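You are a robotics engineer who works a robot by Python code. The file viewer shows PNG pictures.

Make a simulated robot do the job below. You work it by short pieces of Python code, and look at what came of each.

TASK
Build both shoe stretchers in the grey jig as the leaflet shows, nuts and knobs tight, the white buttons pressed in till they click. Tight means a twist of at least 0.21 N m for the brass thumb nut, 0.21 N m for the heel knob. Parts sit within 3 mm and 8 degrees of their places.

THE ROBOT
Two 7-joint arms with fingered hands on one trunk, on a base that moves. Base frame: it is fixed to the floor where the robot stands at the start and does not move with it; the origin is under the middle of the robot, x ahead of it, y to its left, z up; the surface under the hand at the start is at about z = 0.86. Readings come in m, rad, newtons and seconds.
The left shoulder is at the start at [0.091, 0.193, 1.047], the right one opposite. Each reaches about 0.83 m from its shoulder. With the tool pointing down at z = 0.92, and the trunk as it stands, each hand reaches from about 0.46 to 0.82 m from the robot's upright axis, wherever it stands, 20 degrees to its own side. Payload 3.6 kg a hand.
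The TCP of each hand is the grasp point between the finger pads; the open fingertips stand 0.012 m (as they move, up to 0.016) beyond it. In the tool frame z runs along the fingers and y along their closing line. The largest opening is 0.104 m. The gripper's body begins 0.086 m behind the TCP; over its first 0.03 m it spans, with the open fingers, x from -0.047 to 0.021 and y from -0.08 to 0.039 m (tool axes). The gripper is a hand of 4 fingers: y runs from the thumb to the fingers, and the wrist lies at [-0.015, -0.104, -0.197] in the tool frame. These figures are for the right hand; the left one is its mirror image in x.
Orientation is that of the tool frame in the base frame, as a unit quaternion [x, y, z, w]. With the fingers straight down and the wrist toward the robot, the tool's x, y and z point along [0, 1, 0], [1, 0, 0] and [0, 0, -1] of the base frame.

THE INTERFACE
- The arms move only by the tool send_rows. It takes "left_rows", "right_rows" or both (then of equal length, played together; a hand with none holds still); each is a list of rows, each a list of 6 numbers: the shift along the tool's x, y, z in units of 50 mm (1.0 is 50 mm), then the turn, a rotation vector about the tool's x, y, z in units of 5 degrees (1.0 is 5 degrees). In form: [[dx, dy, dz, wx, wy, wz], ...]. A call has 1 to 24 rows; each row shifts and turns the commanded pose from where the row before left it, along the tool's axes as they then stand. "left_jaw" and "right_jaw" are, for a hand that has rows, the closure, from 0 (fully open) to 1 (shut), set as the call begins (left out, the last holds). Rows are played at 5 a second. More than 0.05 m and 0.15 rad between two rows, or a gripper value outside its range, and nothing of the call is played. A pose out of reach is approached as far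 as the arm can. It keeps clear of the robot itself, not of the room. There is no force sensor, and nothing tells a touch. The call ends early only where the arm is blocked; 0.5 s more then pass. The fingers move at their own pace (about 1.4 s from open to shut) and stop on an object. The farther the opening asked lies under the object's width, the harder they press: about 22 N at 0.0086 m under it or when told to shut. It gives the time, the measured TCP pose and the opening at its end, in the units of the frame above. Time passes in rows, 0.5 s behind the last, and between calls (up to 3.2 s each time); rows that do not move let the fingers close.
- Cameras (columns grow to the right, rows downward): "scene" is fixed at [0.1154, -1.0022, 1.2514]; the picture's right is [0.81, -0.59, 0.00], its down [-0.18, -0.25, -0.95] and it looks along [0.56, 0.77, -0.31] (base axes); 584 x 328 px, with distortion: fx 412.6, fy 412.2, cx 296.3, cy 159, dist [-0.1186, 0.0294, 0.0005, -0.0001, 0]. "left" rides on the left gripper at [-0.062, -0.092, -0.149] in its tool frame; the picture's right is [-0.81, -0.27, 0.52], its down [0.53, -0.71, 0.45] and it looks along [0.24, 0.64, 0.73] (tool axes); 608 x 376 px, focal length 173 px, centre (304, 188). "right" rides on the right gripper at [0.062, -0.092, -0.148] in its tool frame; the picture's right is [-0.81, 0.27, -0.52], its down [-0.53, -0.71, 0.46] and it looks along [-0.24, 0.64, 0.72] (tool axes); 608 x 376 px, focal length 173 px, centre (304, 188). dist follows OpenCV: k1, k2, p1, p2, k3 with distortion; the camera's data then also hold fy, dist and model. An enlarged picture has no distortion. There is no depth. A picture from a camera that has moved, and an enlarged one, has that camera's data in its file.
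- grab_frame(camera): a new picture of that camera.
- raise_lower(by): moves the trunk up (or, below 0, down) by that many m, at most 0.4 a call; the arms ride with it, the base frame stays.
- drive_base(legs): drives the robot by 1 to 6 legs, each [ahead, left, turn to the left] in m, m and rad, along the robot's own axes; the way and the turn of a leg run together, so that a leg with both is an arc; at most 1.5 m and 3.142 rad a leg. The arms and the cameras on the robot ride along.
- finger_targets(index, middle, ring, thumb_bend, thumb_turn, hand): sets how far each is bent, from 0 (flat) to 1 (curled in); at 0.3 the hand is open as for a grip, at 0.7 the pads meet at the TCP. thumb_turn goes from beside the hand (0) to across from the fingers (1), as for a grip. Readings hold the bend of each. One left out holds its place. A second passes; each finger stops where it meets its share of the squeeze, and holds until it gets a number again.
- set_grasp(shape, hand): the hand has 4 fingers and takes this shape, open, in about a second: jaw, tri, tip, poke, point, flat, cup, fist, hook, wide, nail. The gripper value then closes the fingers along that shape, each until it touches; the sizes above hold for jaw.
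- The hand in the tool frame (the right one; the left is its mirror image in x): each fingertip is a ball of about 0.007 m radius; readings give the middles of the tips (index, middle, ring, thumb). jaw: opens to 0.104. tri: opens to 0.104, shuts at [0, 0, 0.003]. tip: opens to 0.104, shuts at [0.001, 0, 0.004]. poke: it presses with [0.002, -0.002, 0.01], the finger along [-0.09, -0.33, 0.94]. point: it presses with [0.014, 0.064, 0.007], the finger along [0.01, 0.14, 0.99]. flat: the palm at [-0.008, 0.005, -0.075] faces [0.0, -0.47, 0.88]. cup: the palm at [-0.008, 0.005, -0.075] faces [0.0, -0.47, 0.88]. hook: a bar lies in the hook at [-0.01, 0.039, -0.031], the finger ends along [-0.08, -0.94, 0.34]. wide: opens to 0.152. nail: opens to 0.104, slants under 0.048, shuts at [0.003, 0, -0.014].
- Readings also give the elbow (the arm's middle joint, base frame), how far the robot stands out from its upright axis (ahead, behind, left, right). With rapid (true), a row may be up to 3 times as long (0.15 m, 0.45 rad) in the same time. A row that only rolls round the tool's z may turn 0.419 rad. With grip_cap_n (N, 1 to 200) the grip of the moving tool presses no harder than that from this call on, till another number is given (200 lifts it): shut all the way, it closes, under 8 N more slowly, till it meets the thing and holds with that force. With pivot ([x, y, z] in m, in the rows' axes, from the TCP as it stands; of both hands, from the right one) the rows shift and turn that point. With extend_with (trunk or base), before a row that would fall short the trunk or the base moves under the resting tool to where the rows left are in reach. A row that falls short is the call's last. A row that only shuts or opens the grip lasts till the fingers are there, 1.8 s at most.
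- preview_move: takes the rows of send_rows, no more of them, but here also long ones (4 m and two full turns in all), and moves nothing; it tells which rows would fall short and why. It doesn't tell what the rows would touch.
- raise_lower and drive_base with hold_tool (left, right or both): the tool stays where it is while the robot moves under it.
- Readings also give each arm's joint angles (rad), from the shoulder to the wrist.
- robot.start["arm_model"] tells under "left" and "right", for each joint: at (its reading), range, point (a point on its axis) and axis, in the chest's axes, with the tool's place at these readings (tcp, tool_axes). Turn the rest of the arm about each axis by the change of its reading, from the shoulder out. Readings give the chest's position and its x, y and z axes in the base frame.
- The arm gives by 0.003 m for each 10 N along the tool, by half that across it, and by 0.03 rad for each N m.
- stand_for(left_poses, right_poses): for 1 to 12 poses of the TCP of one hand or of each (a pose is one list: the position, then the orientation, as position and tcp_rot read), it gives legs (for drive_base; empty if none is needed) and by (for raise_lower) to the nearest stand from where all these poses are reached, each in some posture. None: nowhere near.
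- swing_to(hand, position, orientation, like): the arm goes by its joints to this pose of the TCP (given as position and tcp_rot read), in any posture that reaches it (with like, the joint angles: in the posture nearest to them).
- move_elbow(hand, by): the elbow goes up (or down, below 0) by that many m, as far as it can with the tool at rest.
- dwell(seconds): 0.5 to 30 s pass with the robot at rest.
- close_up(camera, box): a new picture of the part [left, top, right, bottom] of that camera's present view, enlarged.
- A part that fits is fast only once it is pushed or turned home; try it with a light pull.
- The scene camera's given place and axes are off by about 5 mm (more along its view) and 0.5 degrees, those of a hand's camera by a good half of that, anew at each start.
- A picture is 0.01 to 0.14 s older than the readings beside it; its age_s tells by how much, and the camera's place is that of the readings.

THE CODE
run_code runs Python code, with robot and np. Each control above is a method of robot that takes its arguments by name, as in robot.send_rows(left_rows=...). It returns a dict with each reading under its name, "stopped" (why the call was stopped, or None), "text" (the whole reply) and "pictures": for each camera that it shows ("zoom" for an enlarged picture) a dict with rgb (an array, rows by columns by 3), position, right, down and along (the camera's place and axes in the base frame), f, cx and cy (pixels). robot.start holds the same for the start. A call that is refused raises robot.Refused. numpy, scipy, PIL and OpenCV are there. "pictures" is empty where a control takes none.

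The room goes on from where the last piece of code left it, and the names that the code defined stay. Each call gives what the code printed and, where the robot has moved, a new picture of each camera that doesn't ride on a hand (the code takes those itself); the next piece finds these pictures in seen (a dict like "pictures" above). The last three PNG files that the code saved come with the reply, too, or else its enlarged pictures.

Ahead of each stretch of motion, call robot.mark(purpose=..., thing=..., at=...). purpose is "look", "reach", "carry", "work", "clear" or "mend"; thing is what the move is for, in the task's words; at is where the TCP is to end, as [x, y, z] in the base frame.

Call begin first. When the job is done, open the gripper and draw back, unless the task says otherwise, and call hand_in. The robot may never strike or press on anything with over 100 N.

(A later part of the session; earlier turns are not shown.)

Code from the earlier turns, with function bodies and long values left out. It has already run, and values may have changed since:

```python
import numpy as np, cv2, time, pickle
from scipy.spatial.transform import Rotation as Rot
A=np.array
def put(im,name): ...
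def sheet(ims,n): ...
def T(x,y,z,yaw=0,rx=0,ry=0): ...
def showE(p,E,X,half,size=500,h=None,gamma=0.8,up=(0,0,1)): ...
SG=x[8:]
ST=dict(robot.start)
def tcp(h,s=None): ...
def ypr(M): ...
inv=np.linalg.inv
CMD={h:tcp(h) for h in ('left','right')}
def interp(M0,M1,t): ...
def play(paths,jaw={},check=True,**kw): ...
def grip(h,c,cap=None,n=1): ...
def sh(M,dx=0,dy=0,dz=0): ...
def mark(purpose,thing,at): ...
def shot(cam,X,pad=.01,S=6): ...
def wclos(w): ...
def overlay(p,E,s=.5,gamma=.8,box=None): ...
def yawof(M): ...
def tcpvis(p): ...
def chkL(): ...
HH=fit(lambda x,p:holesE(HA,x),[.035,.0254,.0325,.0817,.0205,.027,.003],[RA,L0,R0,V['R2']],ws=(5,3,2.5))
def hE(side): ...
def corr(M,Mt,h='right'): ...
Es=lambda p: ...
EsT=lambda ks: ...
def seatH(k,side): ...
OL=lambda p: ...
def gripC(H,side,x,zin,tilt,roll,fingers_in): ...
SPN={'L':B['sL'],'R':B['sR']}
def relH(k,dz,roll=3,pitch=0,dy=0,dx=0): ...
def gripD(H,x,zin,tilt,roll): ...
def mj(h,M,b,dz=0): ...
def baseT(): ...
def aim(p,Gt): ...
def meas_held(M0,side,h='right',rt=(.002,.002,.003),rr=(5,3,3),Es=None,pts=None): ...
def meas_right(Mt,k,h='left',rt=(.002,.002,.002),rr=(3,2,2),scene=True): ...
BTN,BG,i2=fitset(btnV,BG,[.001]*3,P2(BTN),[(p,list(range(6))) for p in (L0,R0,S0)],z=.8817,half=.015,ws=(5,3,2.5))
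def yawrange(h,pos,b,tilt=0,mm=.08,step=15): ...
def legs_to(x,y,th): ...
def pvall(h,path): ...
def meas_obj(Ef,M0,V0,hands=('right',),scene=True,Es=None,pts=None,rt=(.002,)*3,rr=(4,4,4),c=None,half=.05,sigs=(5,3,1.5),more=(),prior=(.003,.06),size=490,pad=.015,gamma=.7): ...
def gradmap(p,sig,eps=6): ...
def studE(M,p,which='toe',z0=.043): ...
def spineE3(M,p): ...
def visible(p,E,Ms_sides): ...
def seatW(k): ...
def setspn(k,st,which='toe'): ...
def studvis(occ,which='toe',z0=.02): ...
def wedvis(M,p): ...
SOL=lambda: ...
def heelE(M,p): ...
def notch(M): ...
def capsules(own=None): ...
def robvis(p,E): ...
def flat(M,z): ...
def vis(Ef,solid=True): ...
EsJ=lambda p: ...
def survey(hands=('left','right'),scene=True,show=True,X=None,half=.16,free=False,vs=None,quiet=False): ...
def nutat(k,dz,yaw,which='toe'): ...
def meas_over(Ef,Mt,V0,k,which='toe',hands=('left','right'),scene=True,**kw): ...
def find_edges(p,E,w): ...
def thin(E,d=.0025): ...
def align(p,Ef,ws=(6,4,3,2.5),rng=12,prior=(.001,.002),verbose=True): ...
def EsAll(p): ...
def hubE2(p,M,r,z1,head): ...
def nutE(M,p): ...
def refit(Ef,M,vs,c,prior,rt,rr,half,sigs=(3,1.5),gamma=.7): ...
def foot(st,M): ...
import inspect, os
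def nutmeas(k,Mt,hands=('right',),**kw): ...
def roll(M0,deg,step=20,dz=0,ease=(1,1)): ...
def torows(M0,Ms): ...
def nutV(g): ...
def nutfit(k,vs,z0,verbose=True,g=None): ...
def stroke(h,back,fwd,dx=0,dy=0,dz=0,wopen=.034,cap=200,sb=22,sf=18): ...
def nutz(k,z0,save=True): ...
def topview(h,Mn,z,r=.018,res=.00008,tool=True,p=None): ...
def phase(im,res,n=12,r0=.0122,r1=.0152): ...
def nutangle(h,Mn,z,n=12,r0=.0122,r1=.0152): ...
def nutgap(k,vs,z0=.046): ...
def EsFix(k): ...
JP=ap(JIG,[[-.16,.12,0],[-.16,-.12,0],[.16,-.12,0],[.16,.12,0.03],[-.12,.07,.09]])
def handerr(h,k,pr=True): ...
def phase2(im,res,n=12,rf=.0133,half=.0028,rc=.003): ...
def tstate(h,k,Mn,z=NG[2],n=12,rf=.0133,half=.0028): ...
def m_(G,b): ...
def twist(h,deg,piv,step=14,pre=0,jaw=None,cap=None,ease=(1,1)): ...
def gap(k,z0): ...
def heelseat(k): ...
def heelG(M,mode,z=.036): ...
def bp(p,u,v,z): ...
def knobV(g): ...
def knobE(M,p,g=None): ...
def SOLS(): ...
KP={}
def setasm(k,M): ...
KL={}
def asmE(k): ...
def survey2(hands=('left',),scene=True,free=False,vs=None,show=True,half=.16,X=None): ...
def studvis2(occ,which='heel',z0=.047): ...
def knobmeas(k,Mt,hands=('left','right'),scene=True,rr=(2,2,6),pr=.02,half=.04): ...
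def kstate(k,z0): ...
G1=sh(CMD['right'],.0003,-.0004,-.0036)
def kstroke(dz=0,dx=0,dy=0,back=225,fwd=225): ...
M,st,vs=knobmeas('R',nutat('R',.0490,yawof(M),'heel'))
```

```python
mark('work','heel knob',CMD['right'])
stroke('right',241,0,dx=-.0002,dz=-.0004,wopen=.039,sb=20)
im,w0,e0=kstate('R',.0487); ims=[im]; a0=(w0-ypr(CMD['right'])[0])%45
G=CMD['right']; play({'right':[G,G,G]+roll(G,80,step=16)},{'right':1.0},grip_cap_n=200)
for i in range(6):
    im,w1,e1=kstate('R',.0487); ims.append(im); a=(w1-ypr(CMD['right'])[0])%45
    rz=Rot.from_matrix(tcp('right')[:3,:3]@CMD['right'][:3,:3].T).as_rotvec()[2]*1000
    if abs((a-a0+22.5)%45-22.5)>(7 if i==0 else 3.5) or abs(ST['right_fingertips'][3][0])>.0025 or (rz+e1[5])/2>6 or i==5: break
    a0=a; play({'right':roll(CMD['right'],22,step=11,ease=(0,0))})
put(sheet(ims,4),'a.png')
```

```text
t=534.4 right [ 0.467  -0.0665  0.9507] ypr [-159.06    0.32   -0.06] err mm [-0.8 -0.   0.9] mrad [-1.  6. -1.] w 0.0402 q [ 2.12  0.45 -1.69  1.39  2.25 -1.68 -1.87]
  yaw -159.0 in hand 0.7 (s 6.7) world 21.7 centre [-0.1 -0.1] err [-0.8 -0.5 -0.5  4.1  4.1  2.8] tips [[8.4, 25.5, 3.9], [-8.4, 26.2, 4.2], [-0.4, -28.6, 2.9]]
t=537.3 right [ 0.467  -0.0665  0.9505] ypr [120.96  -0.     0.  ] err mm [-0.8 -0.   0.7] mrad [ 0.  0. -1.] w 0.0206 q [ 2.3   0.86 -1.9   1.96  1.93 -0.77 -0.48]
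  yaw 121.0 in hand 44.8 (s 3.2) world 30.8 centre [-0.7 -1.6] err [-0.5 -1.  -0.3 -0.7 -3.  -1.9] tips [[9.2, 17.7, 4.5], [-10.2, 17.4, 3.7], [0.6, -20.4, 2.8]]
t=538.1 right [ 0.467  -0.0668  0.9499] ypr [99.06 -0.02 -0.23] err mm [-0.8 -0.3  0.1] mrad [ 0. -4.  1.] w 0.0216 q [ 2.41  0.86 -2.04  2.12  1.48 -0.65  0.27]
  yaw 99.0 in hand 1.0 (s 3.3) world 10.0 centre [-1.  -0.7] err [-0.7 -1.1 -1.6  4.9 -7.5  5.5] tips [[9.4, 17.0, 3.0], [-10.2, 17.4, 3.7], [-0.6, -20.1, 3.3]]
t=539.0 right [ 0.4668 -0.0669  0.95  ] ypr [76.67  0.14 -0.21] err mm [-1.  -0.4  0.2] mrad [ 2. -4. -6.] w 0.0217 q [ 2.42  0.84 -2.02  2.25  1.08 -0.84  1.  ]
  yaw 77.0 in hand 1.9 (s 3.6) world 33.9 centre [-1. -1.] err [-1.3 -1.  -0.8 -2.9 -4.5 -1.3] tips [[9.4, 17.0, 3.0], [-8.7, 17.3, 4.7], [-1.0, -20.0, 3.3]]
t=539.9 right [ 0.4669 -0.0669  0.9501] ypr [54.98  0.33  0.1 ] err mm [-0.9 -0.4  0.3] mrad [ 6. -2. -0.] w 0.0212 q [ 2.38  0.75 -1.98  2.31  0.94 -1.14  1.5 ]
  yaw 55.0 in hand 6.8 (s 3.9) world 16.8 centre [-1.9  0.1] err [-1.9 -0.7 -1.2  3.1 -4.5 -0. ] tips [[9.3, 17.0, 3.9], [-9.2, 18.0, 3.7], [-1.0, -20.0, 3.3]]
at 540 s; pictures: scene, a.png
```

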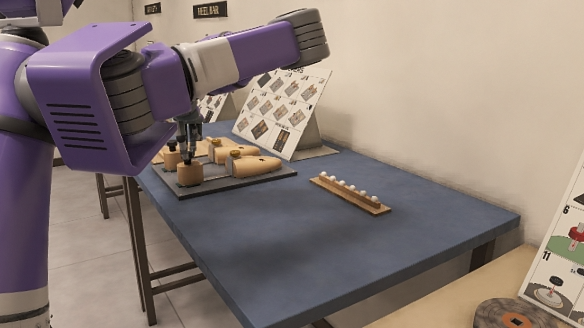

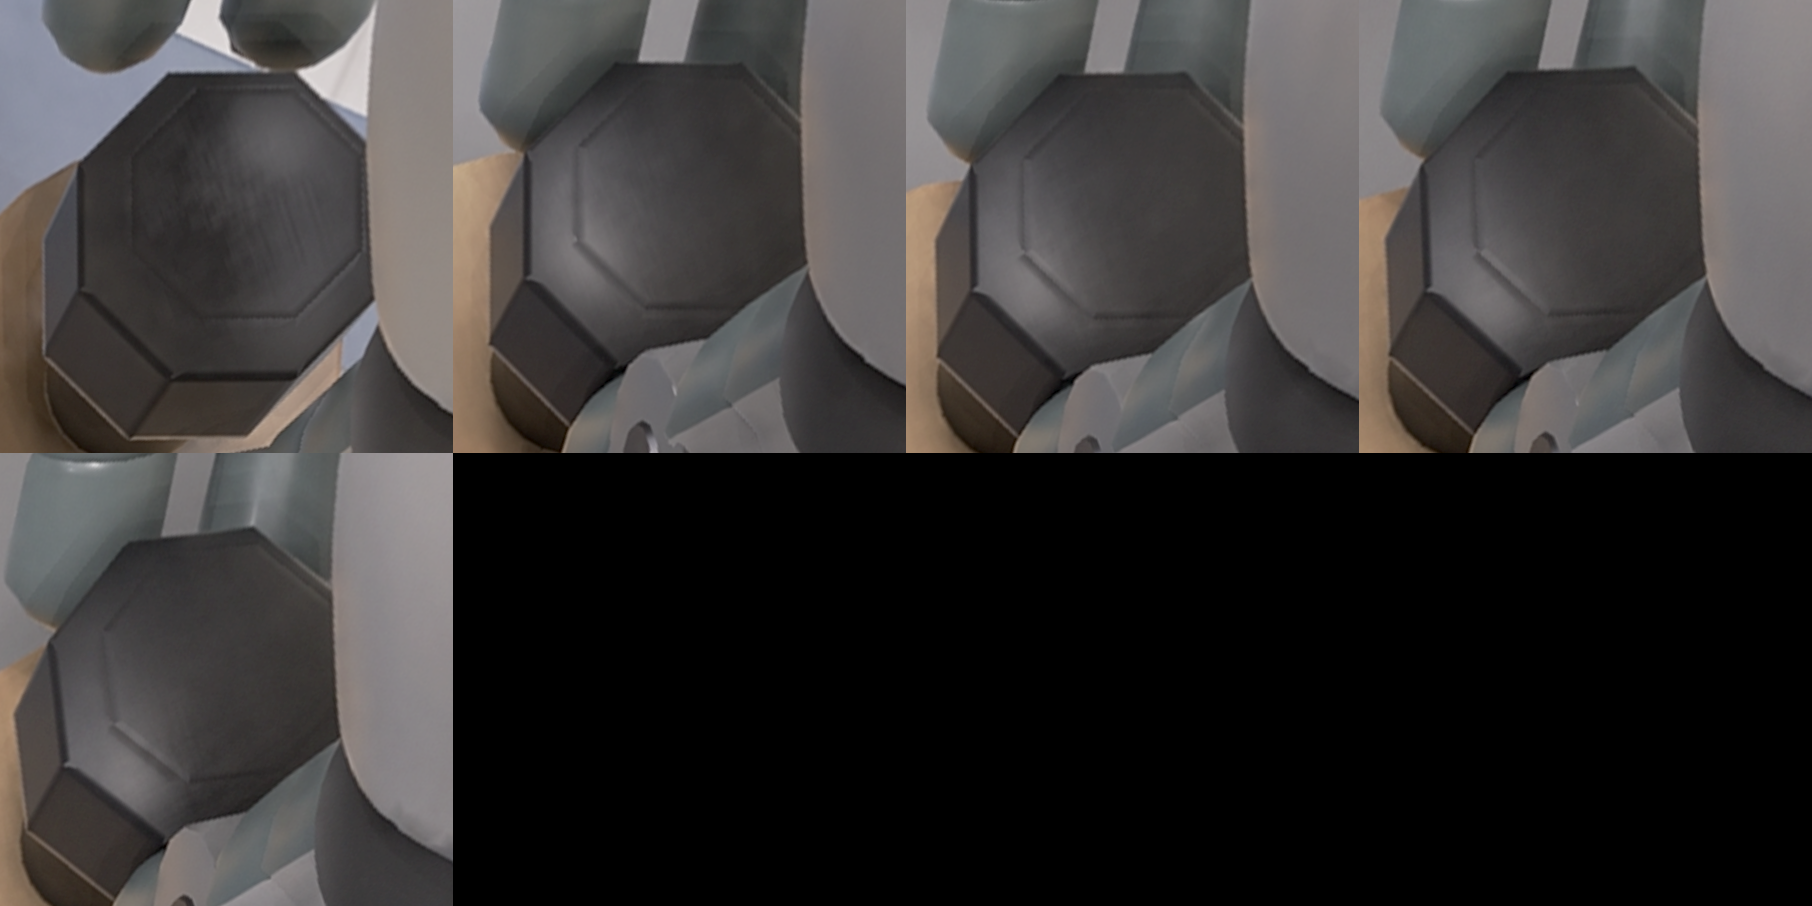

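```python
ims=[ims[-1]]; aa=a
for i in range(3):
    play({'right':roll(CMD['right'],10,step=4,ease=(0,0))},{'right':1.0},grip_cap_n=200); im,w1,e1=kstate('R',.0487); ims.append(im); a=(w1-ypr(CMD['right'])[0])%45
    rz=Rot.from_matrix(tcp('right')[:3,:3]@CMD['right'][:3,:3].T).as_rotvec()[2]*1000
    if (rz+e1[5])/2>8 or not -.006<ST['right_fingertips'][3][0]<.001 or (a-aa+22.5)%45-22.5>6: break
put(sheet(ims,4),'a.png')
```

```text
t=540.8 right [ 0.4654 -0.0654  0.95  ] ypr [45.23  0.17  0.19] err mm [-2.4  1.1  0.2] mrad [4. 0. 4.] w 0.0211 q [ 2.36  0.69 -1.95  2.3   0.94 -1.28  1.68]
  yaw 45.0 in hand 7.6 (s 3.5) world 7.6 centre [-2.1  0.6] err [-2.5 -0.4 -1.3  6.9 -2.2  9. ] tips [[8.4, 17.1, 3.6], [-9.8, 17.1, 3.7], [-2.1, -18.5, 3.2]]
t=541.7 right [ 0.4658 -0.0657  0.9501] ypr [35.49  0.2   0.36] err mm [-2.   0.8  0.3] mrad [7. 1. 8.] w 0.0208 q [ 2.36  0.62 -1.94  2.29  0.97 -1.4   1.86]
  yaw 35.0 in hand 10.0 (s 3.7) world 45.0 centre [-1.4  0.4] err [-2.  -0.6 -0.9  5.5 -2.  19.5] tips [[8.4, 17.1, 3.6], [-9.0, 18.3, 3.2], [-0.9, -19.1, 2.5]]
at 542 s; pictures: scene, a.png
```

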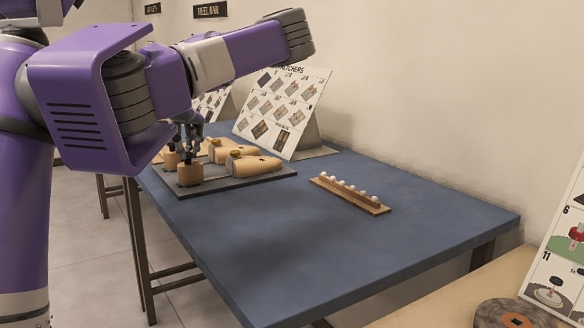

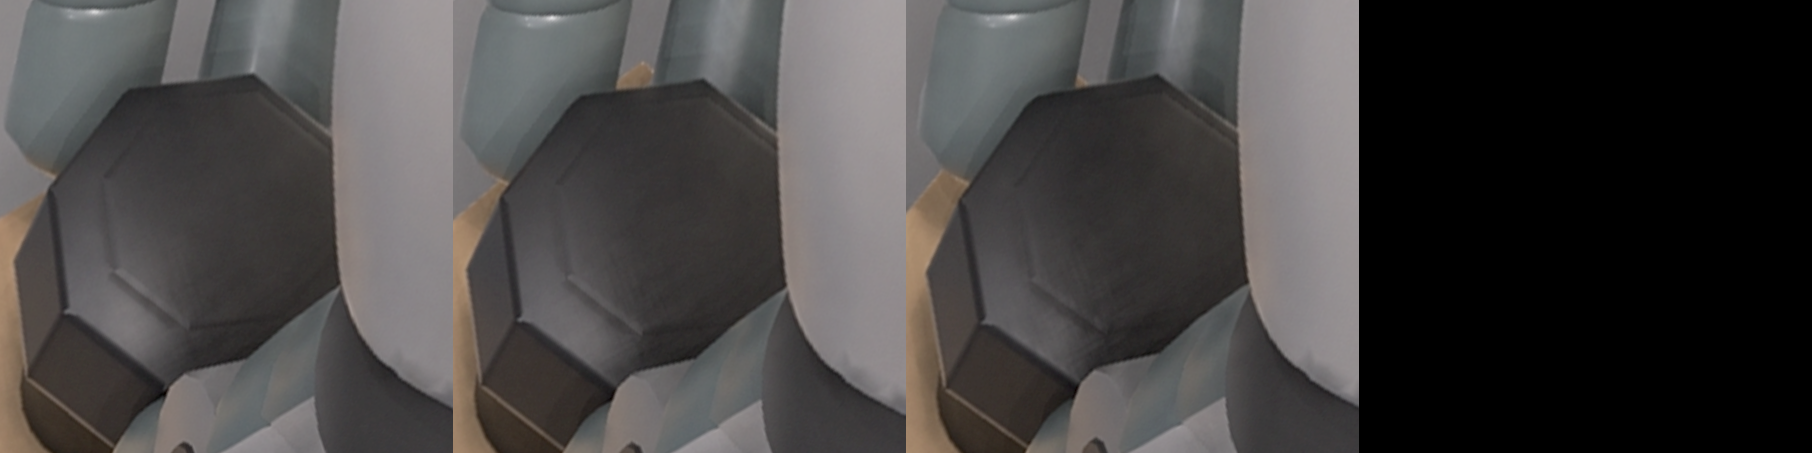

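```python
pL=shot('right',JP); qL=A(ST['right_joint angles'])
mark('clear','heel knob',CMD['right'])
grip('right',wclos(.044))
im,w2,e2=kstate('R',.0487); ims.append(im)
pU=shot('right',JP); print((A(ST['right_joint angles'])-qL)*1000)
for p in (pL,pU):
    align(p,EsFix('R'),prior=(.003,.01)); F=tcpvis(p); print((Rot.from_matrix(F[:3,:3]@CMD['right'][:3,:3].T).as_rotvec()*1000).round(1))
put(sheet([overlay(p,EsFix('R')(p),s=700/p['rgb'].shape[1]) for p in (pL,pU)],2),'a.png')
```

```text
t=543.1 right [ 0.4666 -0.0665  0.9495] ypr [34.97  0.15  0.21] err mm [-1.2 -0.  -0.3] mrad [ 4. -0. -0.] w 0.0442 q [ 2.36  0.62 -1.94  2.29  0.97 -1.41  1.86]
  yaw 35.0 in hand 10.3 (s 5.2) world 0.3 centre [-0.8  0.6] err [-1.7 -0.6 -0.9  5.7 -2.7 -3.3] tips [[9.0, 28.3, 3.8], [-8.9, 29.8, 3.9], [0.5, -29.9, 2.7]]
[ 0. -5.  2. -4.  5. -7.  9.]
align right [-0.9 -3.6 -0.1  0.8 -1.8 10.5] inl 374 / 433 med 0.32
[ 5.3 -1.9 19.5]
align right [-3.1 -1.   0.5  1.2 -2.1 -1.8] inl 376 / 428 med 0.3
[ 5.6 -2.7 -3.3]
at 543 s; pictures: scene, a.png
```

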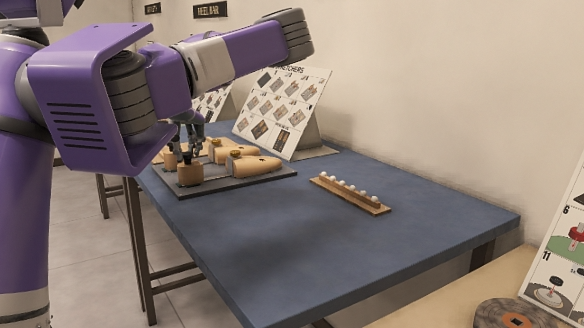

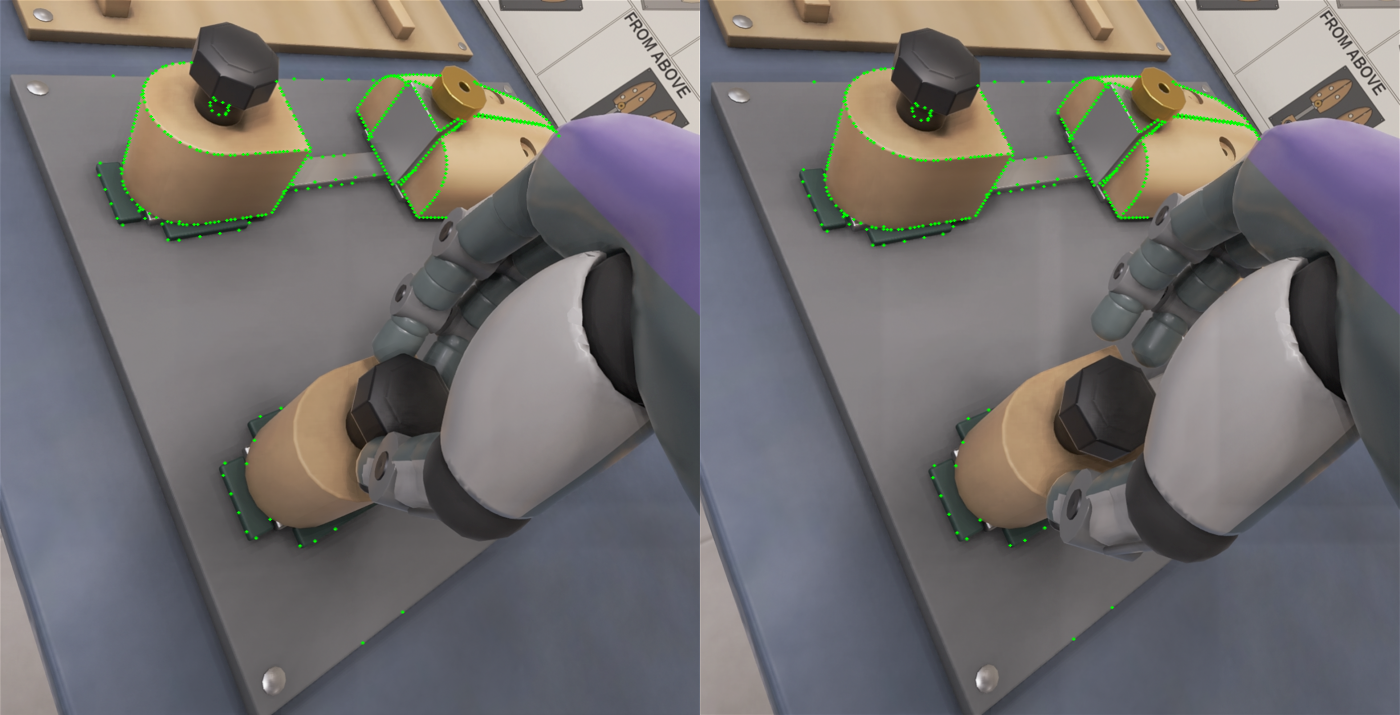

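```python
mark('work','heel knob',CMD['right'])
G=sh(CMD['right'],.0004,.0002,0)
play({'right':[G]+roll(G,27,step=14,ease=(0,0))},{'right':wclos(.036)})
im,w0,e0=kstate('R',.0487); ims=[im]; q0=A(ST['right_joint angles'])
G=CMD['right']; play({'right':[G]*6+roll(G,12,step=4,ease=(0,0))},{'right':1.0},grip_cap_n=200)
im,w1,e1=kstate('R',.0487); ims.append(im)
put(sheet(ims,4),'a.png')
```

```text
t=544.6 right [ 0.4665 -0.0663  0.95  ] ypr [7.87 0.01 0.16] err mm [-1.7 -0.   0.2] mrad [ 3.  0. -2.] w 0.0351 q [ 2.36  0.45 -1.89  2.17  1.18 -1.69  2.28]
  yaw 8.0 in hand 37.1 (s 4.6) world 0.1 centre [-0.8  1. ] err [-2.4 -0.6 -0.   0.3 -1.4 -1. ] tips [[8.8, 25.1, 4.3], [-9.5, 25.4, 4.5], [0.4, -25.8, 2.8]]
t=547.3 right [ 0.4663 -0.0655  0.9504] ypr [-3.73  0.23  0.25] err mm [-1.9  0.8  0.6] mrad [ 4. -4.  5.] w 0.0208 q [ 2.33  0.39 -1.86  2.1   1.26 -1.78  2.44]
  yaw -4.0 in hand 3.3 (s 3.5) world 44.3 centre [ 0.1 -0.3] err [-2.2  0.6 -0.5  3.3 -3.7  9.9] tips [[9.1, 17.3, 4.0], [-8.5, 20.7, 3.7], [-3.8, -18.6, 2.1]]
at 547 s; pictures: scene, a.png
```

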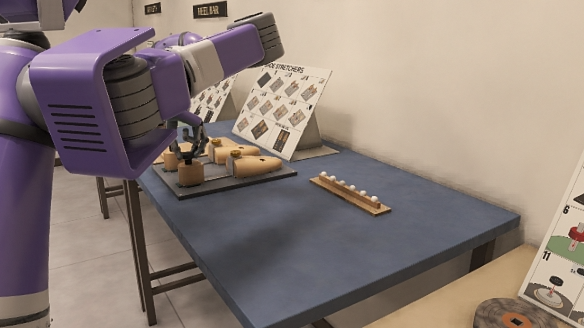

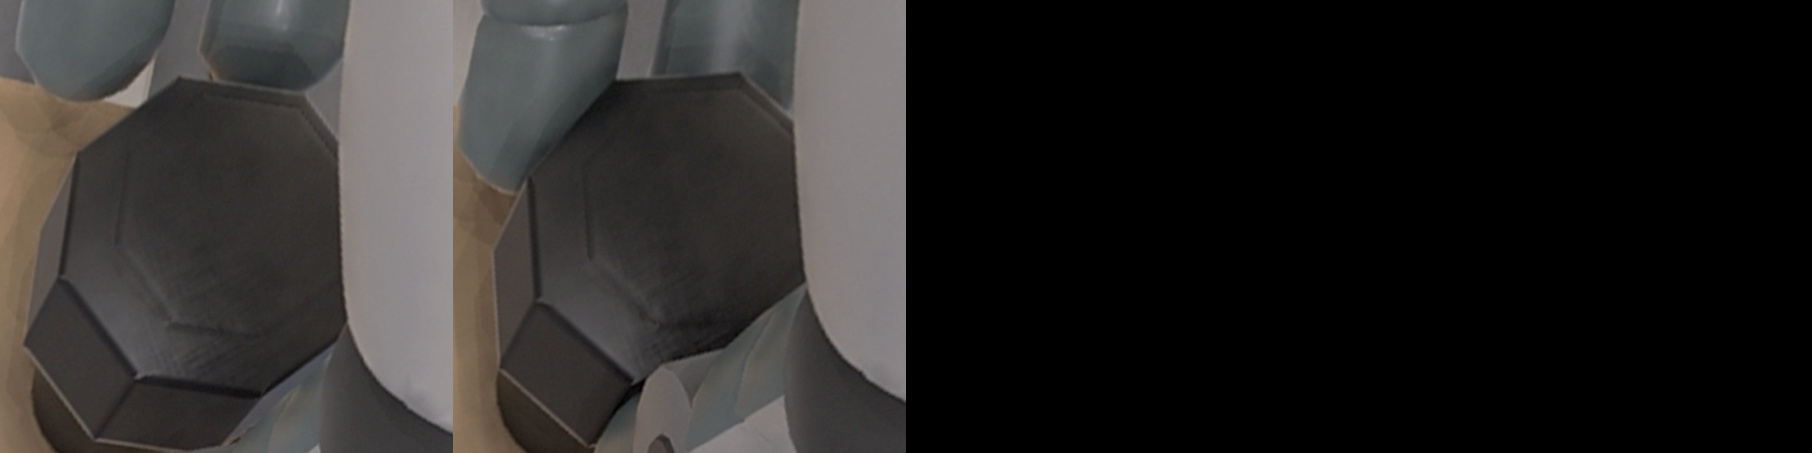

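```python
def rzr(h='right'): return Rot.from_matrix(tcp(h)[:3,:3]@CMD[h][:3,:3].T).as_rotvec()[2]*1000
for i in range(2):
    play({'right':roll(CMD['right'],6,step=3,ease=(0,0))}); im,w1,e1=kstate('R',.0487); ims.append(im)
    if rzr()>10 or not -.0065<ST['right_fingertips'][3][0]<-.002: break
put(sheet(ims,4),'a.png')
```

```text
t=548.2 right [ 0.4677 -0.0654  0.9507] ypr [-9.82  0.25 -0.06] err mm [-0.5  0.9  0.9] mrad [-2. -4.  3.] w 0.0204 q [ 2.38  0.35 -1.92  2.05  1.34 -1.76  2.53]
  yaw -10.0 in hand 4.0 (s 3.3) world 39.0 centre [ 0.4 -0.5] err [-1.9  0.  -0.4 -0.2 -3.2  3.2] tips [[9.1, 15.8, 4.0], [-8.7, 19.3, 3.6], [-4.0, -18.5, 2.5]]
t=549.0 right [ 0.4677 -0.0657  0.9506] ypr [-15.85   0.21   0.27] err mm [-0.5  0.6  0.8] mrad [ 4. -5.  3.] w 0.0204 q [ 2.44  0.3  -1.96  2.01  1.44 -1.74  2.62]
  yaw -16.0 in hand 2.5 (s 3.5) world 31.5 centre [ 0.1 -0.5] err [-1.9 -0.2 -0.5  2.5 -3.4  2.7] tips [[8.6, 17.2, 4.3], [-9.0, 18.9, 2.8], [-2.0, -18.3, 3.4]]
at 549 s; pictures: scene, a.png
```

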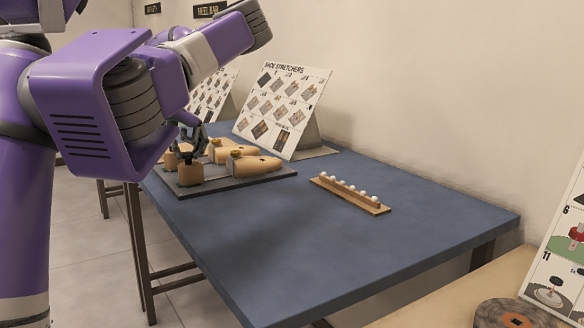

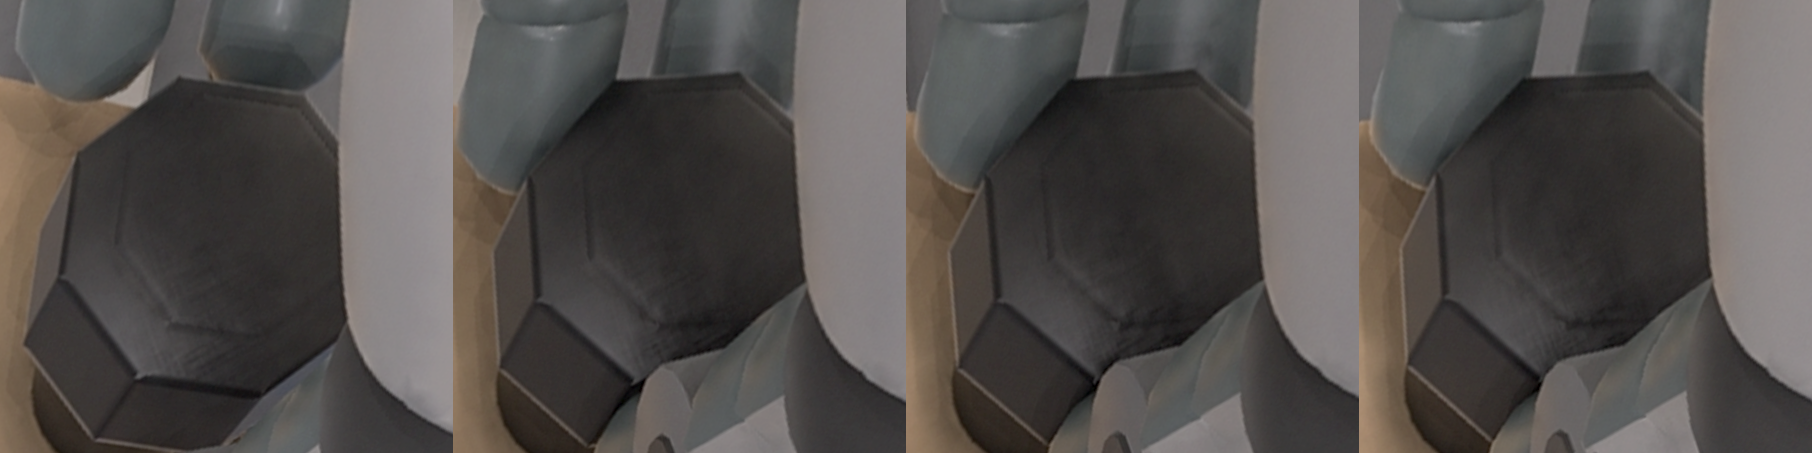

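```python
ims=[ims[-1]]; aa=(w1-ypr(CMD['right'])[0])%45
for i in range(3):
    play({'right':roll(CMD['right'],6,step=3,ease=(0,0))}); im,w1,e1=kstate('R',.0487); ims.append(im); a=(w1-ypr(CMD['right'])[0])%45
    if rzr()>8 or not -.0065<ST['right_fingertips'][3][0]<-.0005 or (a-aa+22.5)%45-22.5>3.5: break
put(sheet(ims,4),'a.png')
```

```text
t=549.9 right [ 0.4677 -0.065   0.9504] ypr [-21.35  -0.09   0.06] err mm [-0.5  1.3  0.6] mrad [ 2.  1. 11.] w 0.0208 q [ 2.44  0.27 -1.98  1.96  1.5  -1.74  2.68]
  yaw -22.0 in hand 4.1 (s 3.4) world 27.1 centre [-0.5 -0.1] err [-1.8  0.5 -0.8 -1.3  0.4  9.7] tips [[8.7, 16.7, 3.2], [-9.0, 18.9, 2.8], [-2.0, -18.3, 3.4]]
at 550 s; pictures: scene, a.png
```

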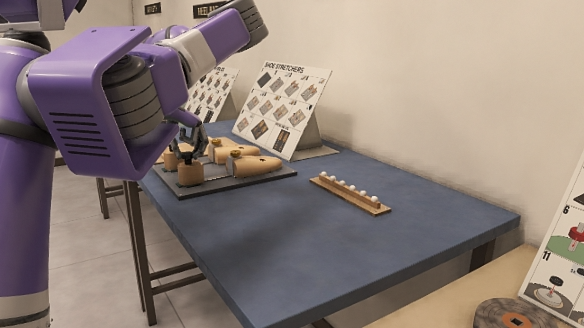

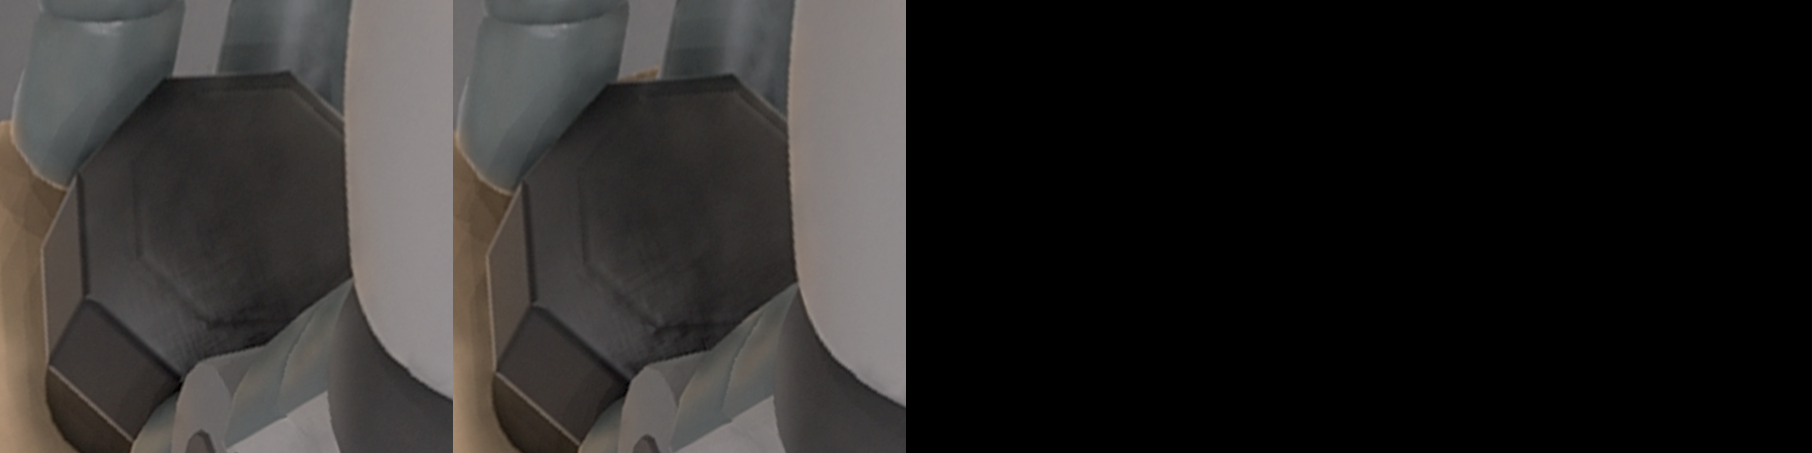

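```python
play({'right':roll(CMD['right'],5,step=2.5,ease=(0,0))}); im,w1,e1=kstate('R',.0487); ims.append(im); qL=A(ST['right_joint angles'])
if -.0065<ST['right_fingertips'][3][0]<.003:
    mark('clear','heel knob',CMD['right'])
    grip('right',wclos(.044)); im,w2,e2=kstate('R',.0487); ims.append(im); print((A(ST['right_joint angles'])-qL)*1000)
put(sheet(ims,4),'a.png')
```

```text
t=550.7 right [ 0.4676 -0.0658  0.9506] ypr [-26.4    0.06   0.1 ] err mm [-0.6  0.5  0.8] mrad [ 1. -2. 10.] w 0.0212 q [ 2.43  0.26 -1.97  1.93  1.54 -1.77  2.74]
  yaw -27.0 in hand 4.1 (s 3.5) world 22.1 centre [ 0.2 -0.3] err [-1.9 -0.2 -0.5  0.8 -0.9 10.1] tips [[9.2, 17.4, 3.9], [-9.0, 18.9, 2.8], [-1.6, -18.2, 3.1]]
t=552.1 right [ 0.4676 -0.067   0.9502] ypr [-27.33  -0.     0.  ] err mm [-0.6 -0.7  0.4] mrad [ 0.  0. -6.] w 0.0443 q [ 2.42  0.26 -1.97  1.92  1.55 -1.78  2.75]
  yaw -27.0 in hand 5.1 (s 5.3) world 23.1 centre [0.4 0.1] err [-2.2 -0.8 -0.4 -0.3  0.8 -4.7] tips [[8.3, 28.7, 4.3], [-9.0, 28.4, 4.3], [0.0, -29.9, 2.5]]
[-2. -2.  0. -7.  9. -3.  9.]
at 552 s; pictures: scene, a.png
```

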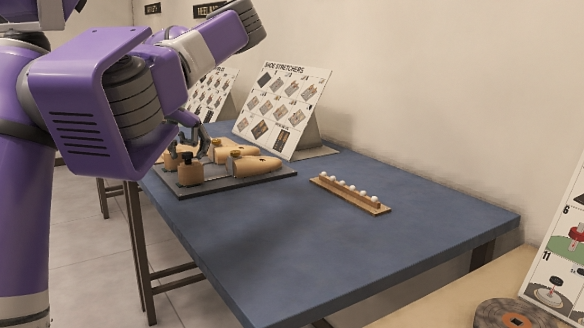

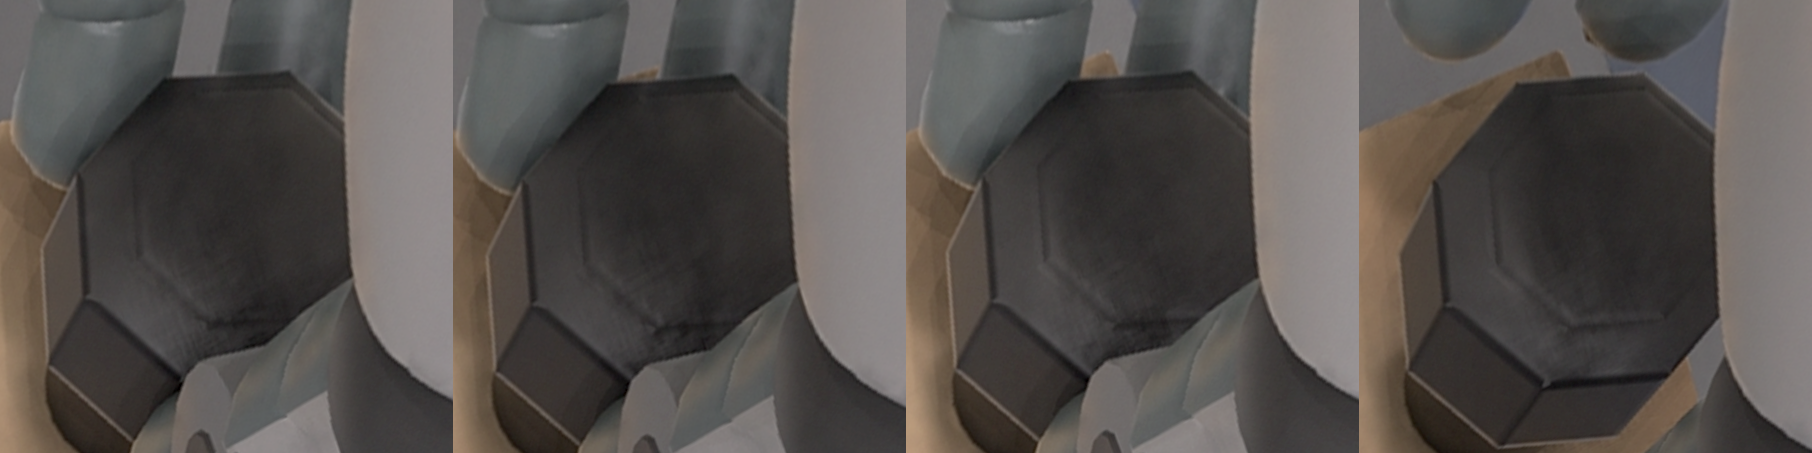

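```python
M,st,vs=knobmeas('R',nutat('R',.0484,23+22.5,'heel'),pr=.001,rr=(.1,.1,6))
KL['R']=inv(SPN['R']@T(SG[5],0,0))@M; KP['R']=M.copy()
p=shot('scene',[b[:3,3] for b in BTN],.03)
put(sheet([showE(p,None,BTN[5][:3,3]+[0,.01,-.005],.04,700,gamma=.8),showE(p,None,BTN[1][:3,3],.06,700)],2),'a.png')
q=shot('left',[[.79,-.04,.87],[.79,.41,.87],[.92,.41,1.11],[.92,-.04,1.11]],.01)
put(showE(q,None,[.83,.15,.96],.25,1400,h=900,gamma=.9),'b.png')
print(os.listdir('pics')); print(HH)
```

```text
509_zoom.png', '2769_zoom.png', '002_zoom.png', '3479_zoom.json', '2002_zoom.png', '864_zoom.png', '2830_zoom.png', '2089_zoom.png', '3051_zoom.json', '423_zoom.json', '1224_zoom.json', '028_zoom.json', '2535_zoom.png', '913_zoom.json', '2700_zoom.json', '1850_zoom.json', '2339_right.png', '1704_zoom.json', '1502_zoom.json', '3632_scene.png', '2326_zoom.png', '266_zoom.json', '3129_zoom.json', '3967_zoom.png', '1299_zoom.json', '1666_zoom.png', '3356_zoom.png', '2760_zoom.png', '1337_zoom.png', '2110_zoom.json', '1712_zoom.json', '1947_zoom.json', '1247_zoom.json', '4042_zoom.json', '1482_zoom.json', '1782_zoom.png', '3914_zoom.png', '3181_zoom.png', '2936_scene.png', '1488_zoom.png', '2309_zoom.json', '2105_zoom.png', '457_scene.png', '2864_zoom.json', '2487_zoom.png', '4008_zoom.png', '1527_zoom.png', '889_zoom.json', '3711_zoom.png', '3560_zoom.png', '327_zoom.json', '2857_zoom.json', '3284_zoom.json', '2216_zoom.png', '210_zoom.png', '324_zoom.png', '2790_zoom.json', '1679_zoom.png', '1355_zoom.png', '2449_zoom.png', '279_zoom.png', '336_right.png', '2008_zoom.json', '406_zoom.png', '3685_zoom.png', '2938_right.png', '1818_zoom.png', '2737_zoom.png', '3383_zoom.png', '3386_zoom.json', '2981_zoom.png', '2344_zoom.json', '2205_zoom.json', '3776_zoom.json', '4082_right.json', '1180_scene.png',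 '1148_right.png', '3423_zoom.json', '198_zoom.png', '327_zoom.png', '003_left.png', '3186_zoom.json', '3694_zoom.json', '2556_zoom.json', '980_zoom.json', '3487_right.json', '2109_zoom.json', '496_zoom.png', '617_zoom.png', '3114_zoom.json', '3543_zoom.json', '1129_right.json', '054_zoom.png', '4125_zoom.json', '2821_zoom.json', '3718_zoom.json', '085_zoom.png', '3462_zoom.png', '643_zoom.json', '1400_zoom.png', '1908_zoom.json', '1551_zoom.json', '1972_zoom.png', '1278_zoom.json', '2115_zoom.png', '3184_zoom.json', '319_zoom.json', '1738_zoom.json', '1236_zoom.png', '3466_right.json', '476_zoom.json', '3636_zoom.json', '674_zoom.json', '1085_zoom.json', '1982_zoom.json', '3754_zoom.json', '2307_zoom.png', '1332_zoom.png', '1582_scene.png', '1542_scene.json', '2080_zoom.png', '956_zoom.png', '4027_right.json', '2510_zoom.png', '1680_right.json', '588_zoom.png', '2230_zoom.json', '840_zoom.json', '1546_zoom.png', '1593_right.json', '2002_zoom.json', '2788_zoom.png', '2366_zoom.png', '1124_left.json', '927_zoom.json', '298_zoom.png', '533_right.json', '1776_zoom.json', '2484_zoom.png', '3633_zoom.json', '202_zoom.png', '2116_zoom.png', '1898_zoom.json', '3681_zoom.json', '941_zoom.png', '1155_zoom.png', '235_scene.json', '3376_zoom.png', '2699_zoom.png', '499_zoom.png', '1446_zoom.png', '3777_zoom.json', '3162_zoom.json', '4024_zoom.json', '1317_zoom.json', '3044_zoom.json', '2866_zoom.png', '2745_zoom.png', '2181_zoom.png', '2164_right.json', '480_scene.json', '1272_zoom.png', '1166_zoom.json', '3559_zoom.json', '2481_zoom.json', '1078_zoom.json', '3784_zoom.json', '2806_zoom.png', '3426_zoom.json', '3862_zoom.png', '2391_zoom.png', '019_zoom.png', '209_zoom.png', '232_scene.json', '2432_zoom.png', '3829_zoom.json', '213_zoom.png', '560_zoom.png', '3279_zoom.json', '144_zoom.png',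 '1236_zoom.json', '3450_zoom.png', '026_zoom.png', '1182_left.json', '3849_zoom.json', '3237_zoom.json', '2216_zoom.json', '650_scene.png', '2591_zoom.png', '3649_zoom.json', '1342_zoom.json', '3809_zoom.png', '1422_left.png', '1857_zoom.json', '1733_zoom.json', '592_scene.png', '2039_zoom.json', '2880_zoom.png', '3445_zoom.png', '355_zoom.png', '1196_scene.png', '3242_zoom.json', '3411_zoom.json', '2281_right.png', '979_zoom.json', '387_zoom.png', '1849_left.png', '3709_zoom.json', '1361_zoom.png', '2791_left.png', '2470_zoom.png', '386_zoom.png', '1831_zoom.png', '146_zoom.png', '1999_zoom.png', '2897_zoom.png', '2022_zoom.json', '3915_zoom.json', '005_zoom.json', '1394_zoom.json', '4060_zoom.png', '015_zoom.png', '1477_zoom.json', '1172_zoom.json', '3753_zoom.png', '881_zoom.png', '3372_zoom.json', '1928_zoom.png', '3427_zoom.png', '2087_zoom.json', '473_zoom.png', '907_zoom.png', '3898_zoom.json', '2806_zoom.json', '178_zoom.png', '569_scene.png', '1131_zoom.png', '1476_zoom.json', '2349_zoom.png', '485_zoom.json', '3183_zoom.json', '1826_zoom.png', '600_zoom.png', '1406_zoom.json', '2571_zoom.png', '341_zoom.png', '457_scene.json', '2239_zoom.png', '1569_right.png', '2115_zoom.json', '3676_zoom.json', '964_zoom.json', '1316_scene.png', '3966_zoom.json', '2661_zoom.png', '3406_zoom.png', '2202_zoom.png', '2793_zoom.json', '601_zoom.png', '3299_zoom.png', '320_zoom.json', '2170_zoom.png', '4059_zoom.json', '644_zoom.png', '4083_zoom.png', '445_zoom.json', '1579_zoom.png', '240_zoom.json', '2732_left.json', '1587_zoom.png', '3957_zoom.json', '231_zoom.png', '3444_zoom.png', '1371_zoom.png', '2023_zoom.png', '001_scene.json', '305_zoom.png', '2270_zoom.png', '4091_zoom.json', '3647_zoom.png', '628_zoom.json', '1662_zoom.png', '1164_zoom.png', '1106_zoom.json', '1343_left.png',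 '976_zoom.json', '1461_zoom.json', '1690_zoom.png', '523_zoom.json', '730_zoom.png', '1628_scene.png', '3039_scene.json', '586_zoom.png', '1250_zoom.json', '970_zoom.png', '2681_zoom.png', '275_zoom.json', '1279_zoom.json', '724_zoom.png', '2511_zoom.json', '1639_zoom.json', '2952_zoom.json', '562_zoom.json', '3830_zoom.png', '3426_zoom.png', '1281_zoom.json', '2960_zoom.json', '3271_zoom.json', '3687_scene.png', '1815_zoom.json', '1449_scene.png', '068_zoom.json', '693_zoom.json', '2613_zoom.json', '3517_scene.json', '2994_zoom.json', '277_left.json', '1601_zoom.json', '980_zoom.png', '3392_zoom.png', '2230_zoom.png', '3943_zoom.png', '3988_zoom.png', '2580_right.png', '3851_zoom.json', '2285_right.png', '541_zoom.json', '1505_zoom.png', '2870_zoom.png', '4039_zoom.png', '2920_zoom.png', '2435_zoom.json', '2582_zoom.json', '2105_zoom.json', '3125_zoom.json', '000_right.json', '1711_zoom.json', '509_zoom.json', '3185_right.json', '2232_zoom.json', '545_zoom.png', '3241_zoom.png', '3537_zoom.png', '3895_zoom.png', '2444_zoom.png', '797_zoom.png', '2314_right.json', '506_zoom.json', '2988_zoom.png', '4074_zoom.png', '1873_zoom.png', '2882_zoom.json', '4111_zoom.png', '3803_zoom.json', '372_zoom.json', '3500_zoom.png', '824_zoom.json', '3380_zoom.png', '3538_zoom.json', '3140_zoom.json', '1633_zoom.json', '3727_scene.json', '1490_scene.png', '1275_zoom.json', '1995_zoom.json', '3317_zoom.json', '1336_zoom.png', '2034_scene.png', '831_left.png', '1756_right.json', '4062_zoom.json', '1564_left.json', '3798_zoom.png', '1855_zoom.png', '463_zoom.png', '841_scene.json', '3787_zoom.png', '1748_right.json', '2790_zoom.png', '598_right.json', '1858_zoom.png', '3853_zoom.json', '833_zoom.png', '432_zoom.png', '4001_zoom.png', '2835_zoom.json', '1741_zoom.json', '1146_zoom.json', '3246_zoom.json',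 '2011_zoom.json', '3017_zoom.png', '1625_zoom.json', '1472_zoom.png', '3792_zoom.png', '2346_zoom.json', '3116_zoom.json', '086_zoom.png', '1515_scene.png', '2755_zoom.png', '3030_zoom.png', '1615_zoom.png', '2353_zoom.json', '1783_scene.json', '1409_zoom.json', '2445_zoom.png', '1341_scene.png', '294_zoom.png', '2713_zoom.json', '3218_zoom.json', '1570_zoom.png', '3075_zoom.json', '723_zoom.png', '1667_zoom.json', '3166_zoom.png', '2850_zoom.png', '3049_zoom.png', '911_left.png', '4099_zoom.json', '1659_zoom.json', '149_zoom.png', '1240_zoom.json', '2987_zoom.json', '1612_zoom.json', '2873_zoom.png', '2547_zoom.png', '131_zoom.json', '4077_zoom.png', '3093_zoom.json', '3955_zoom.json', '1218_zoom.json', '331_zoom.png', '2329_zoom.png', '640_zoom.png', '031_zoom.png', '3415_zoom.json', '453_scene.json', '545_zoom.json', '542_zoom.png', '2386_zoom.json', '2645_zoom.png', '3391_zoom.png', '2327_zoom.png', '3386_zoom.png', '2222_scene.png', '1166_zoom.png', '1396_zoom.png', '3248_zoom.json', '2076_zoom.json', '3352_zoom.png', '2176_scene.json', '4009_zoom.png', '1578_zoom.png', '2127_scene.png', '2868_zoom.png', '2114_zoom.png', '1631_zoom.json', '2916_zoom.json', '564_zoom.json']
[0.035  0.025  0.0326 0.0821 0.02   0.0265 0.0028]
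at 552 s; pictures: a.png, b.png
```

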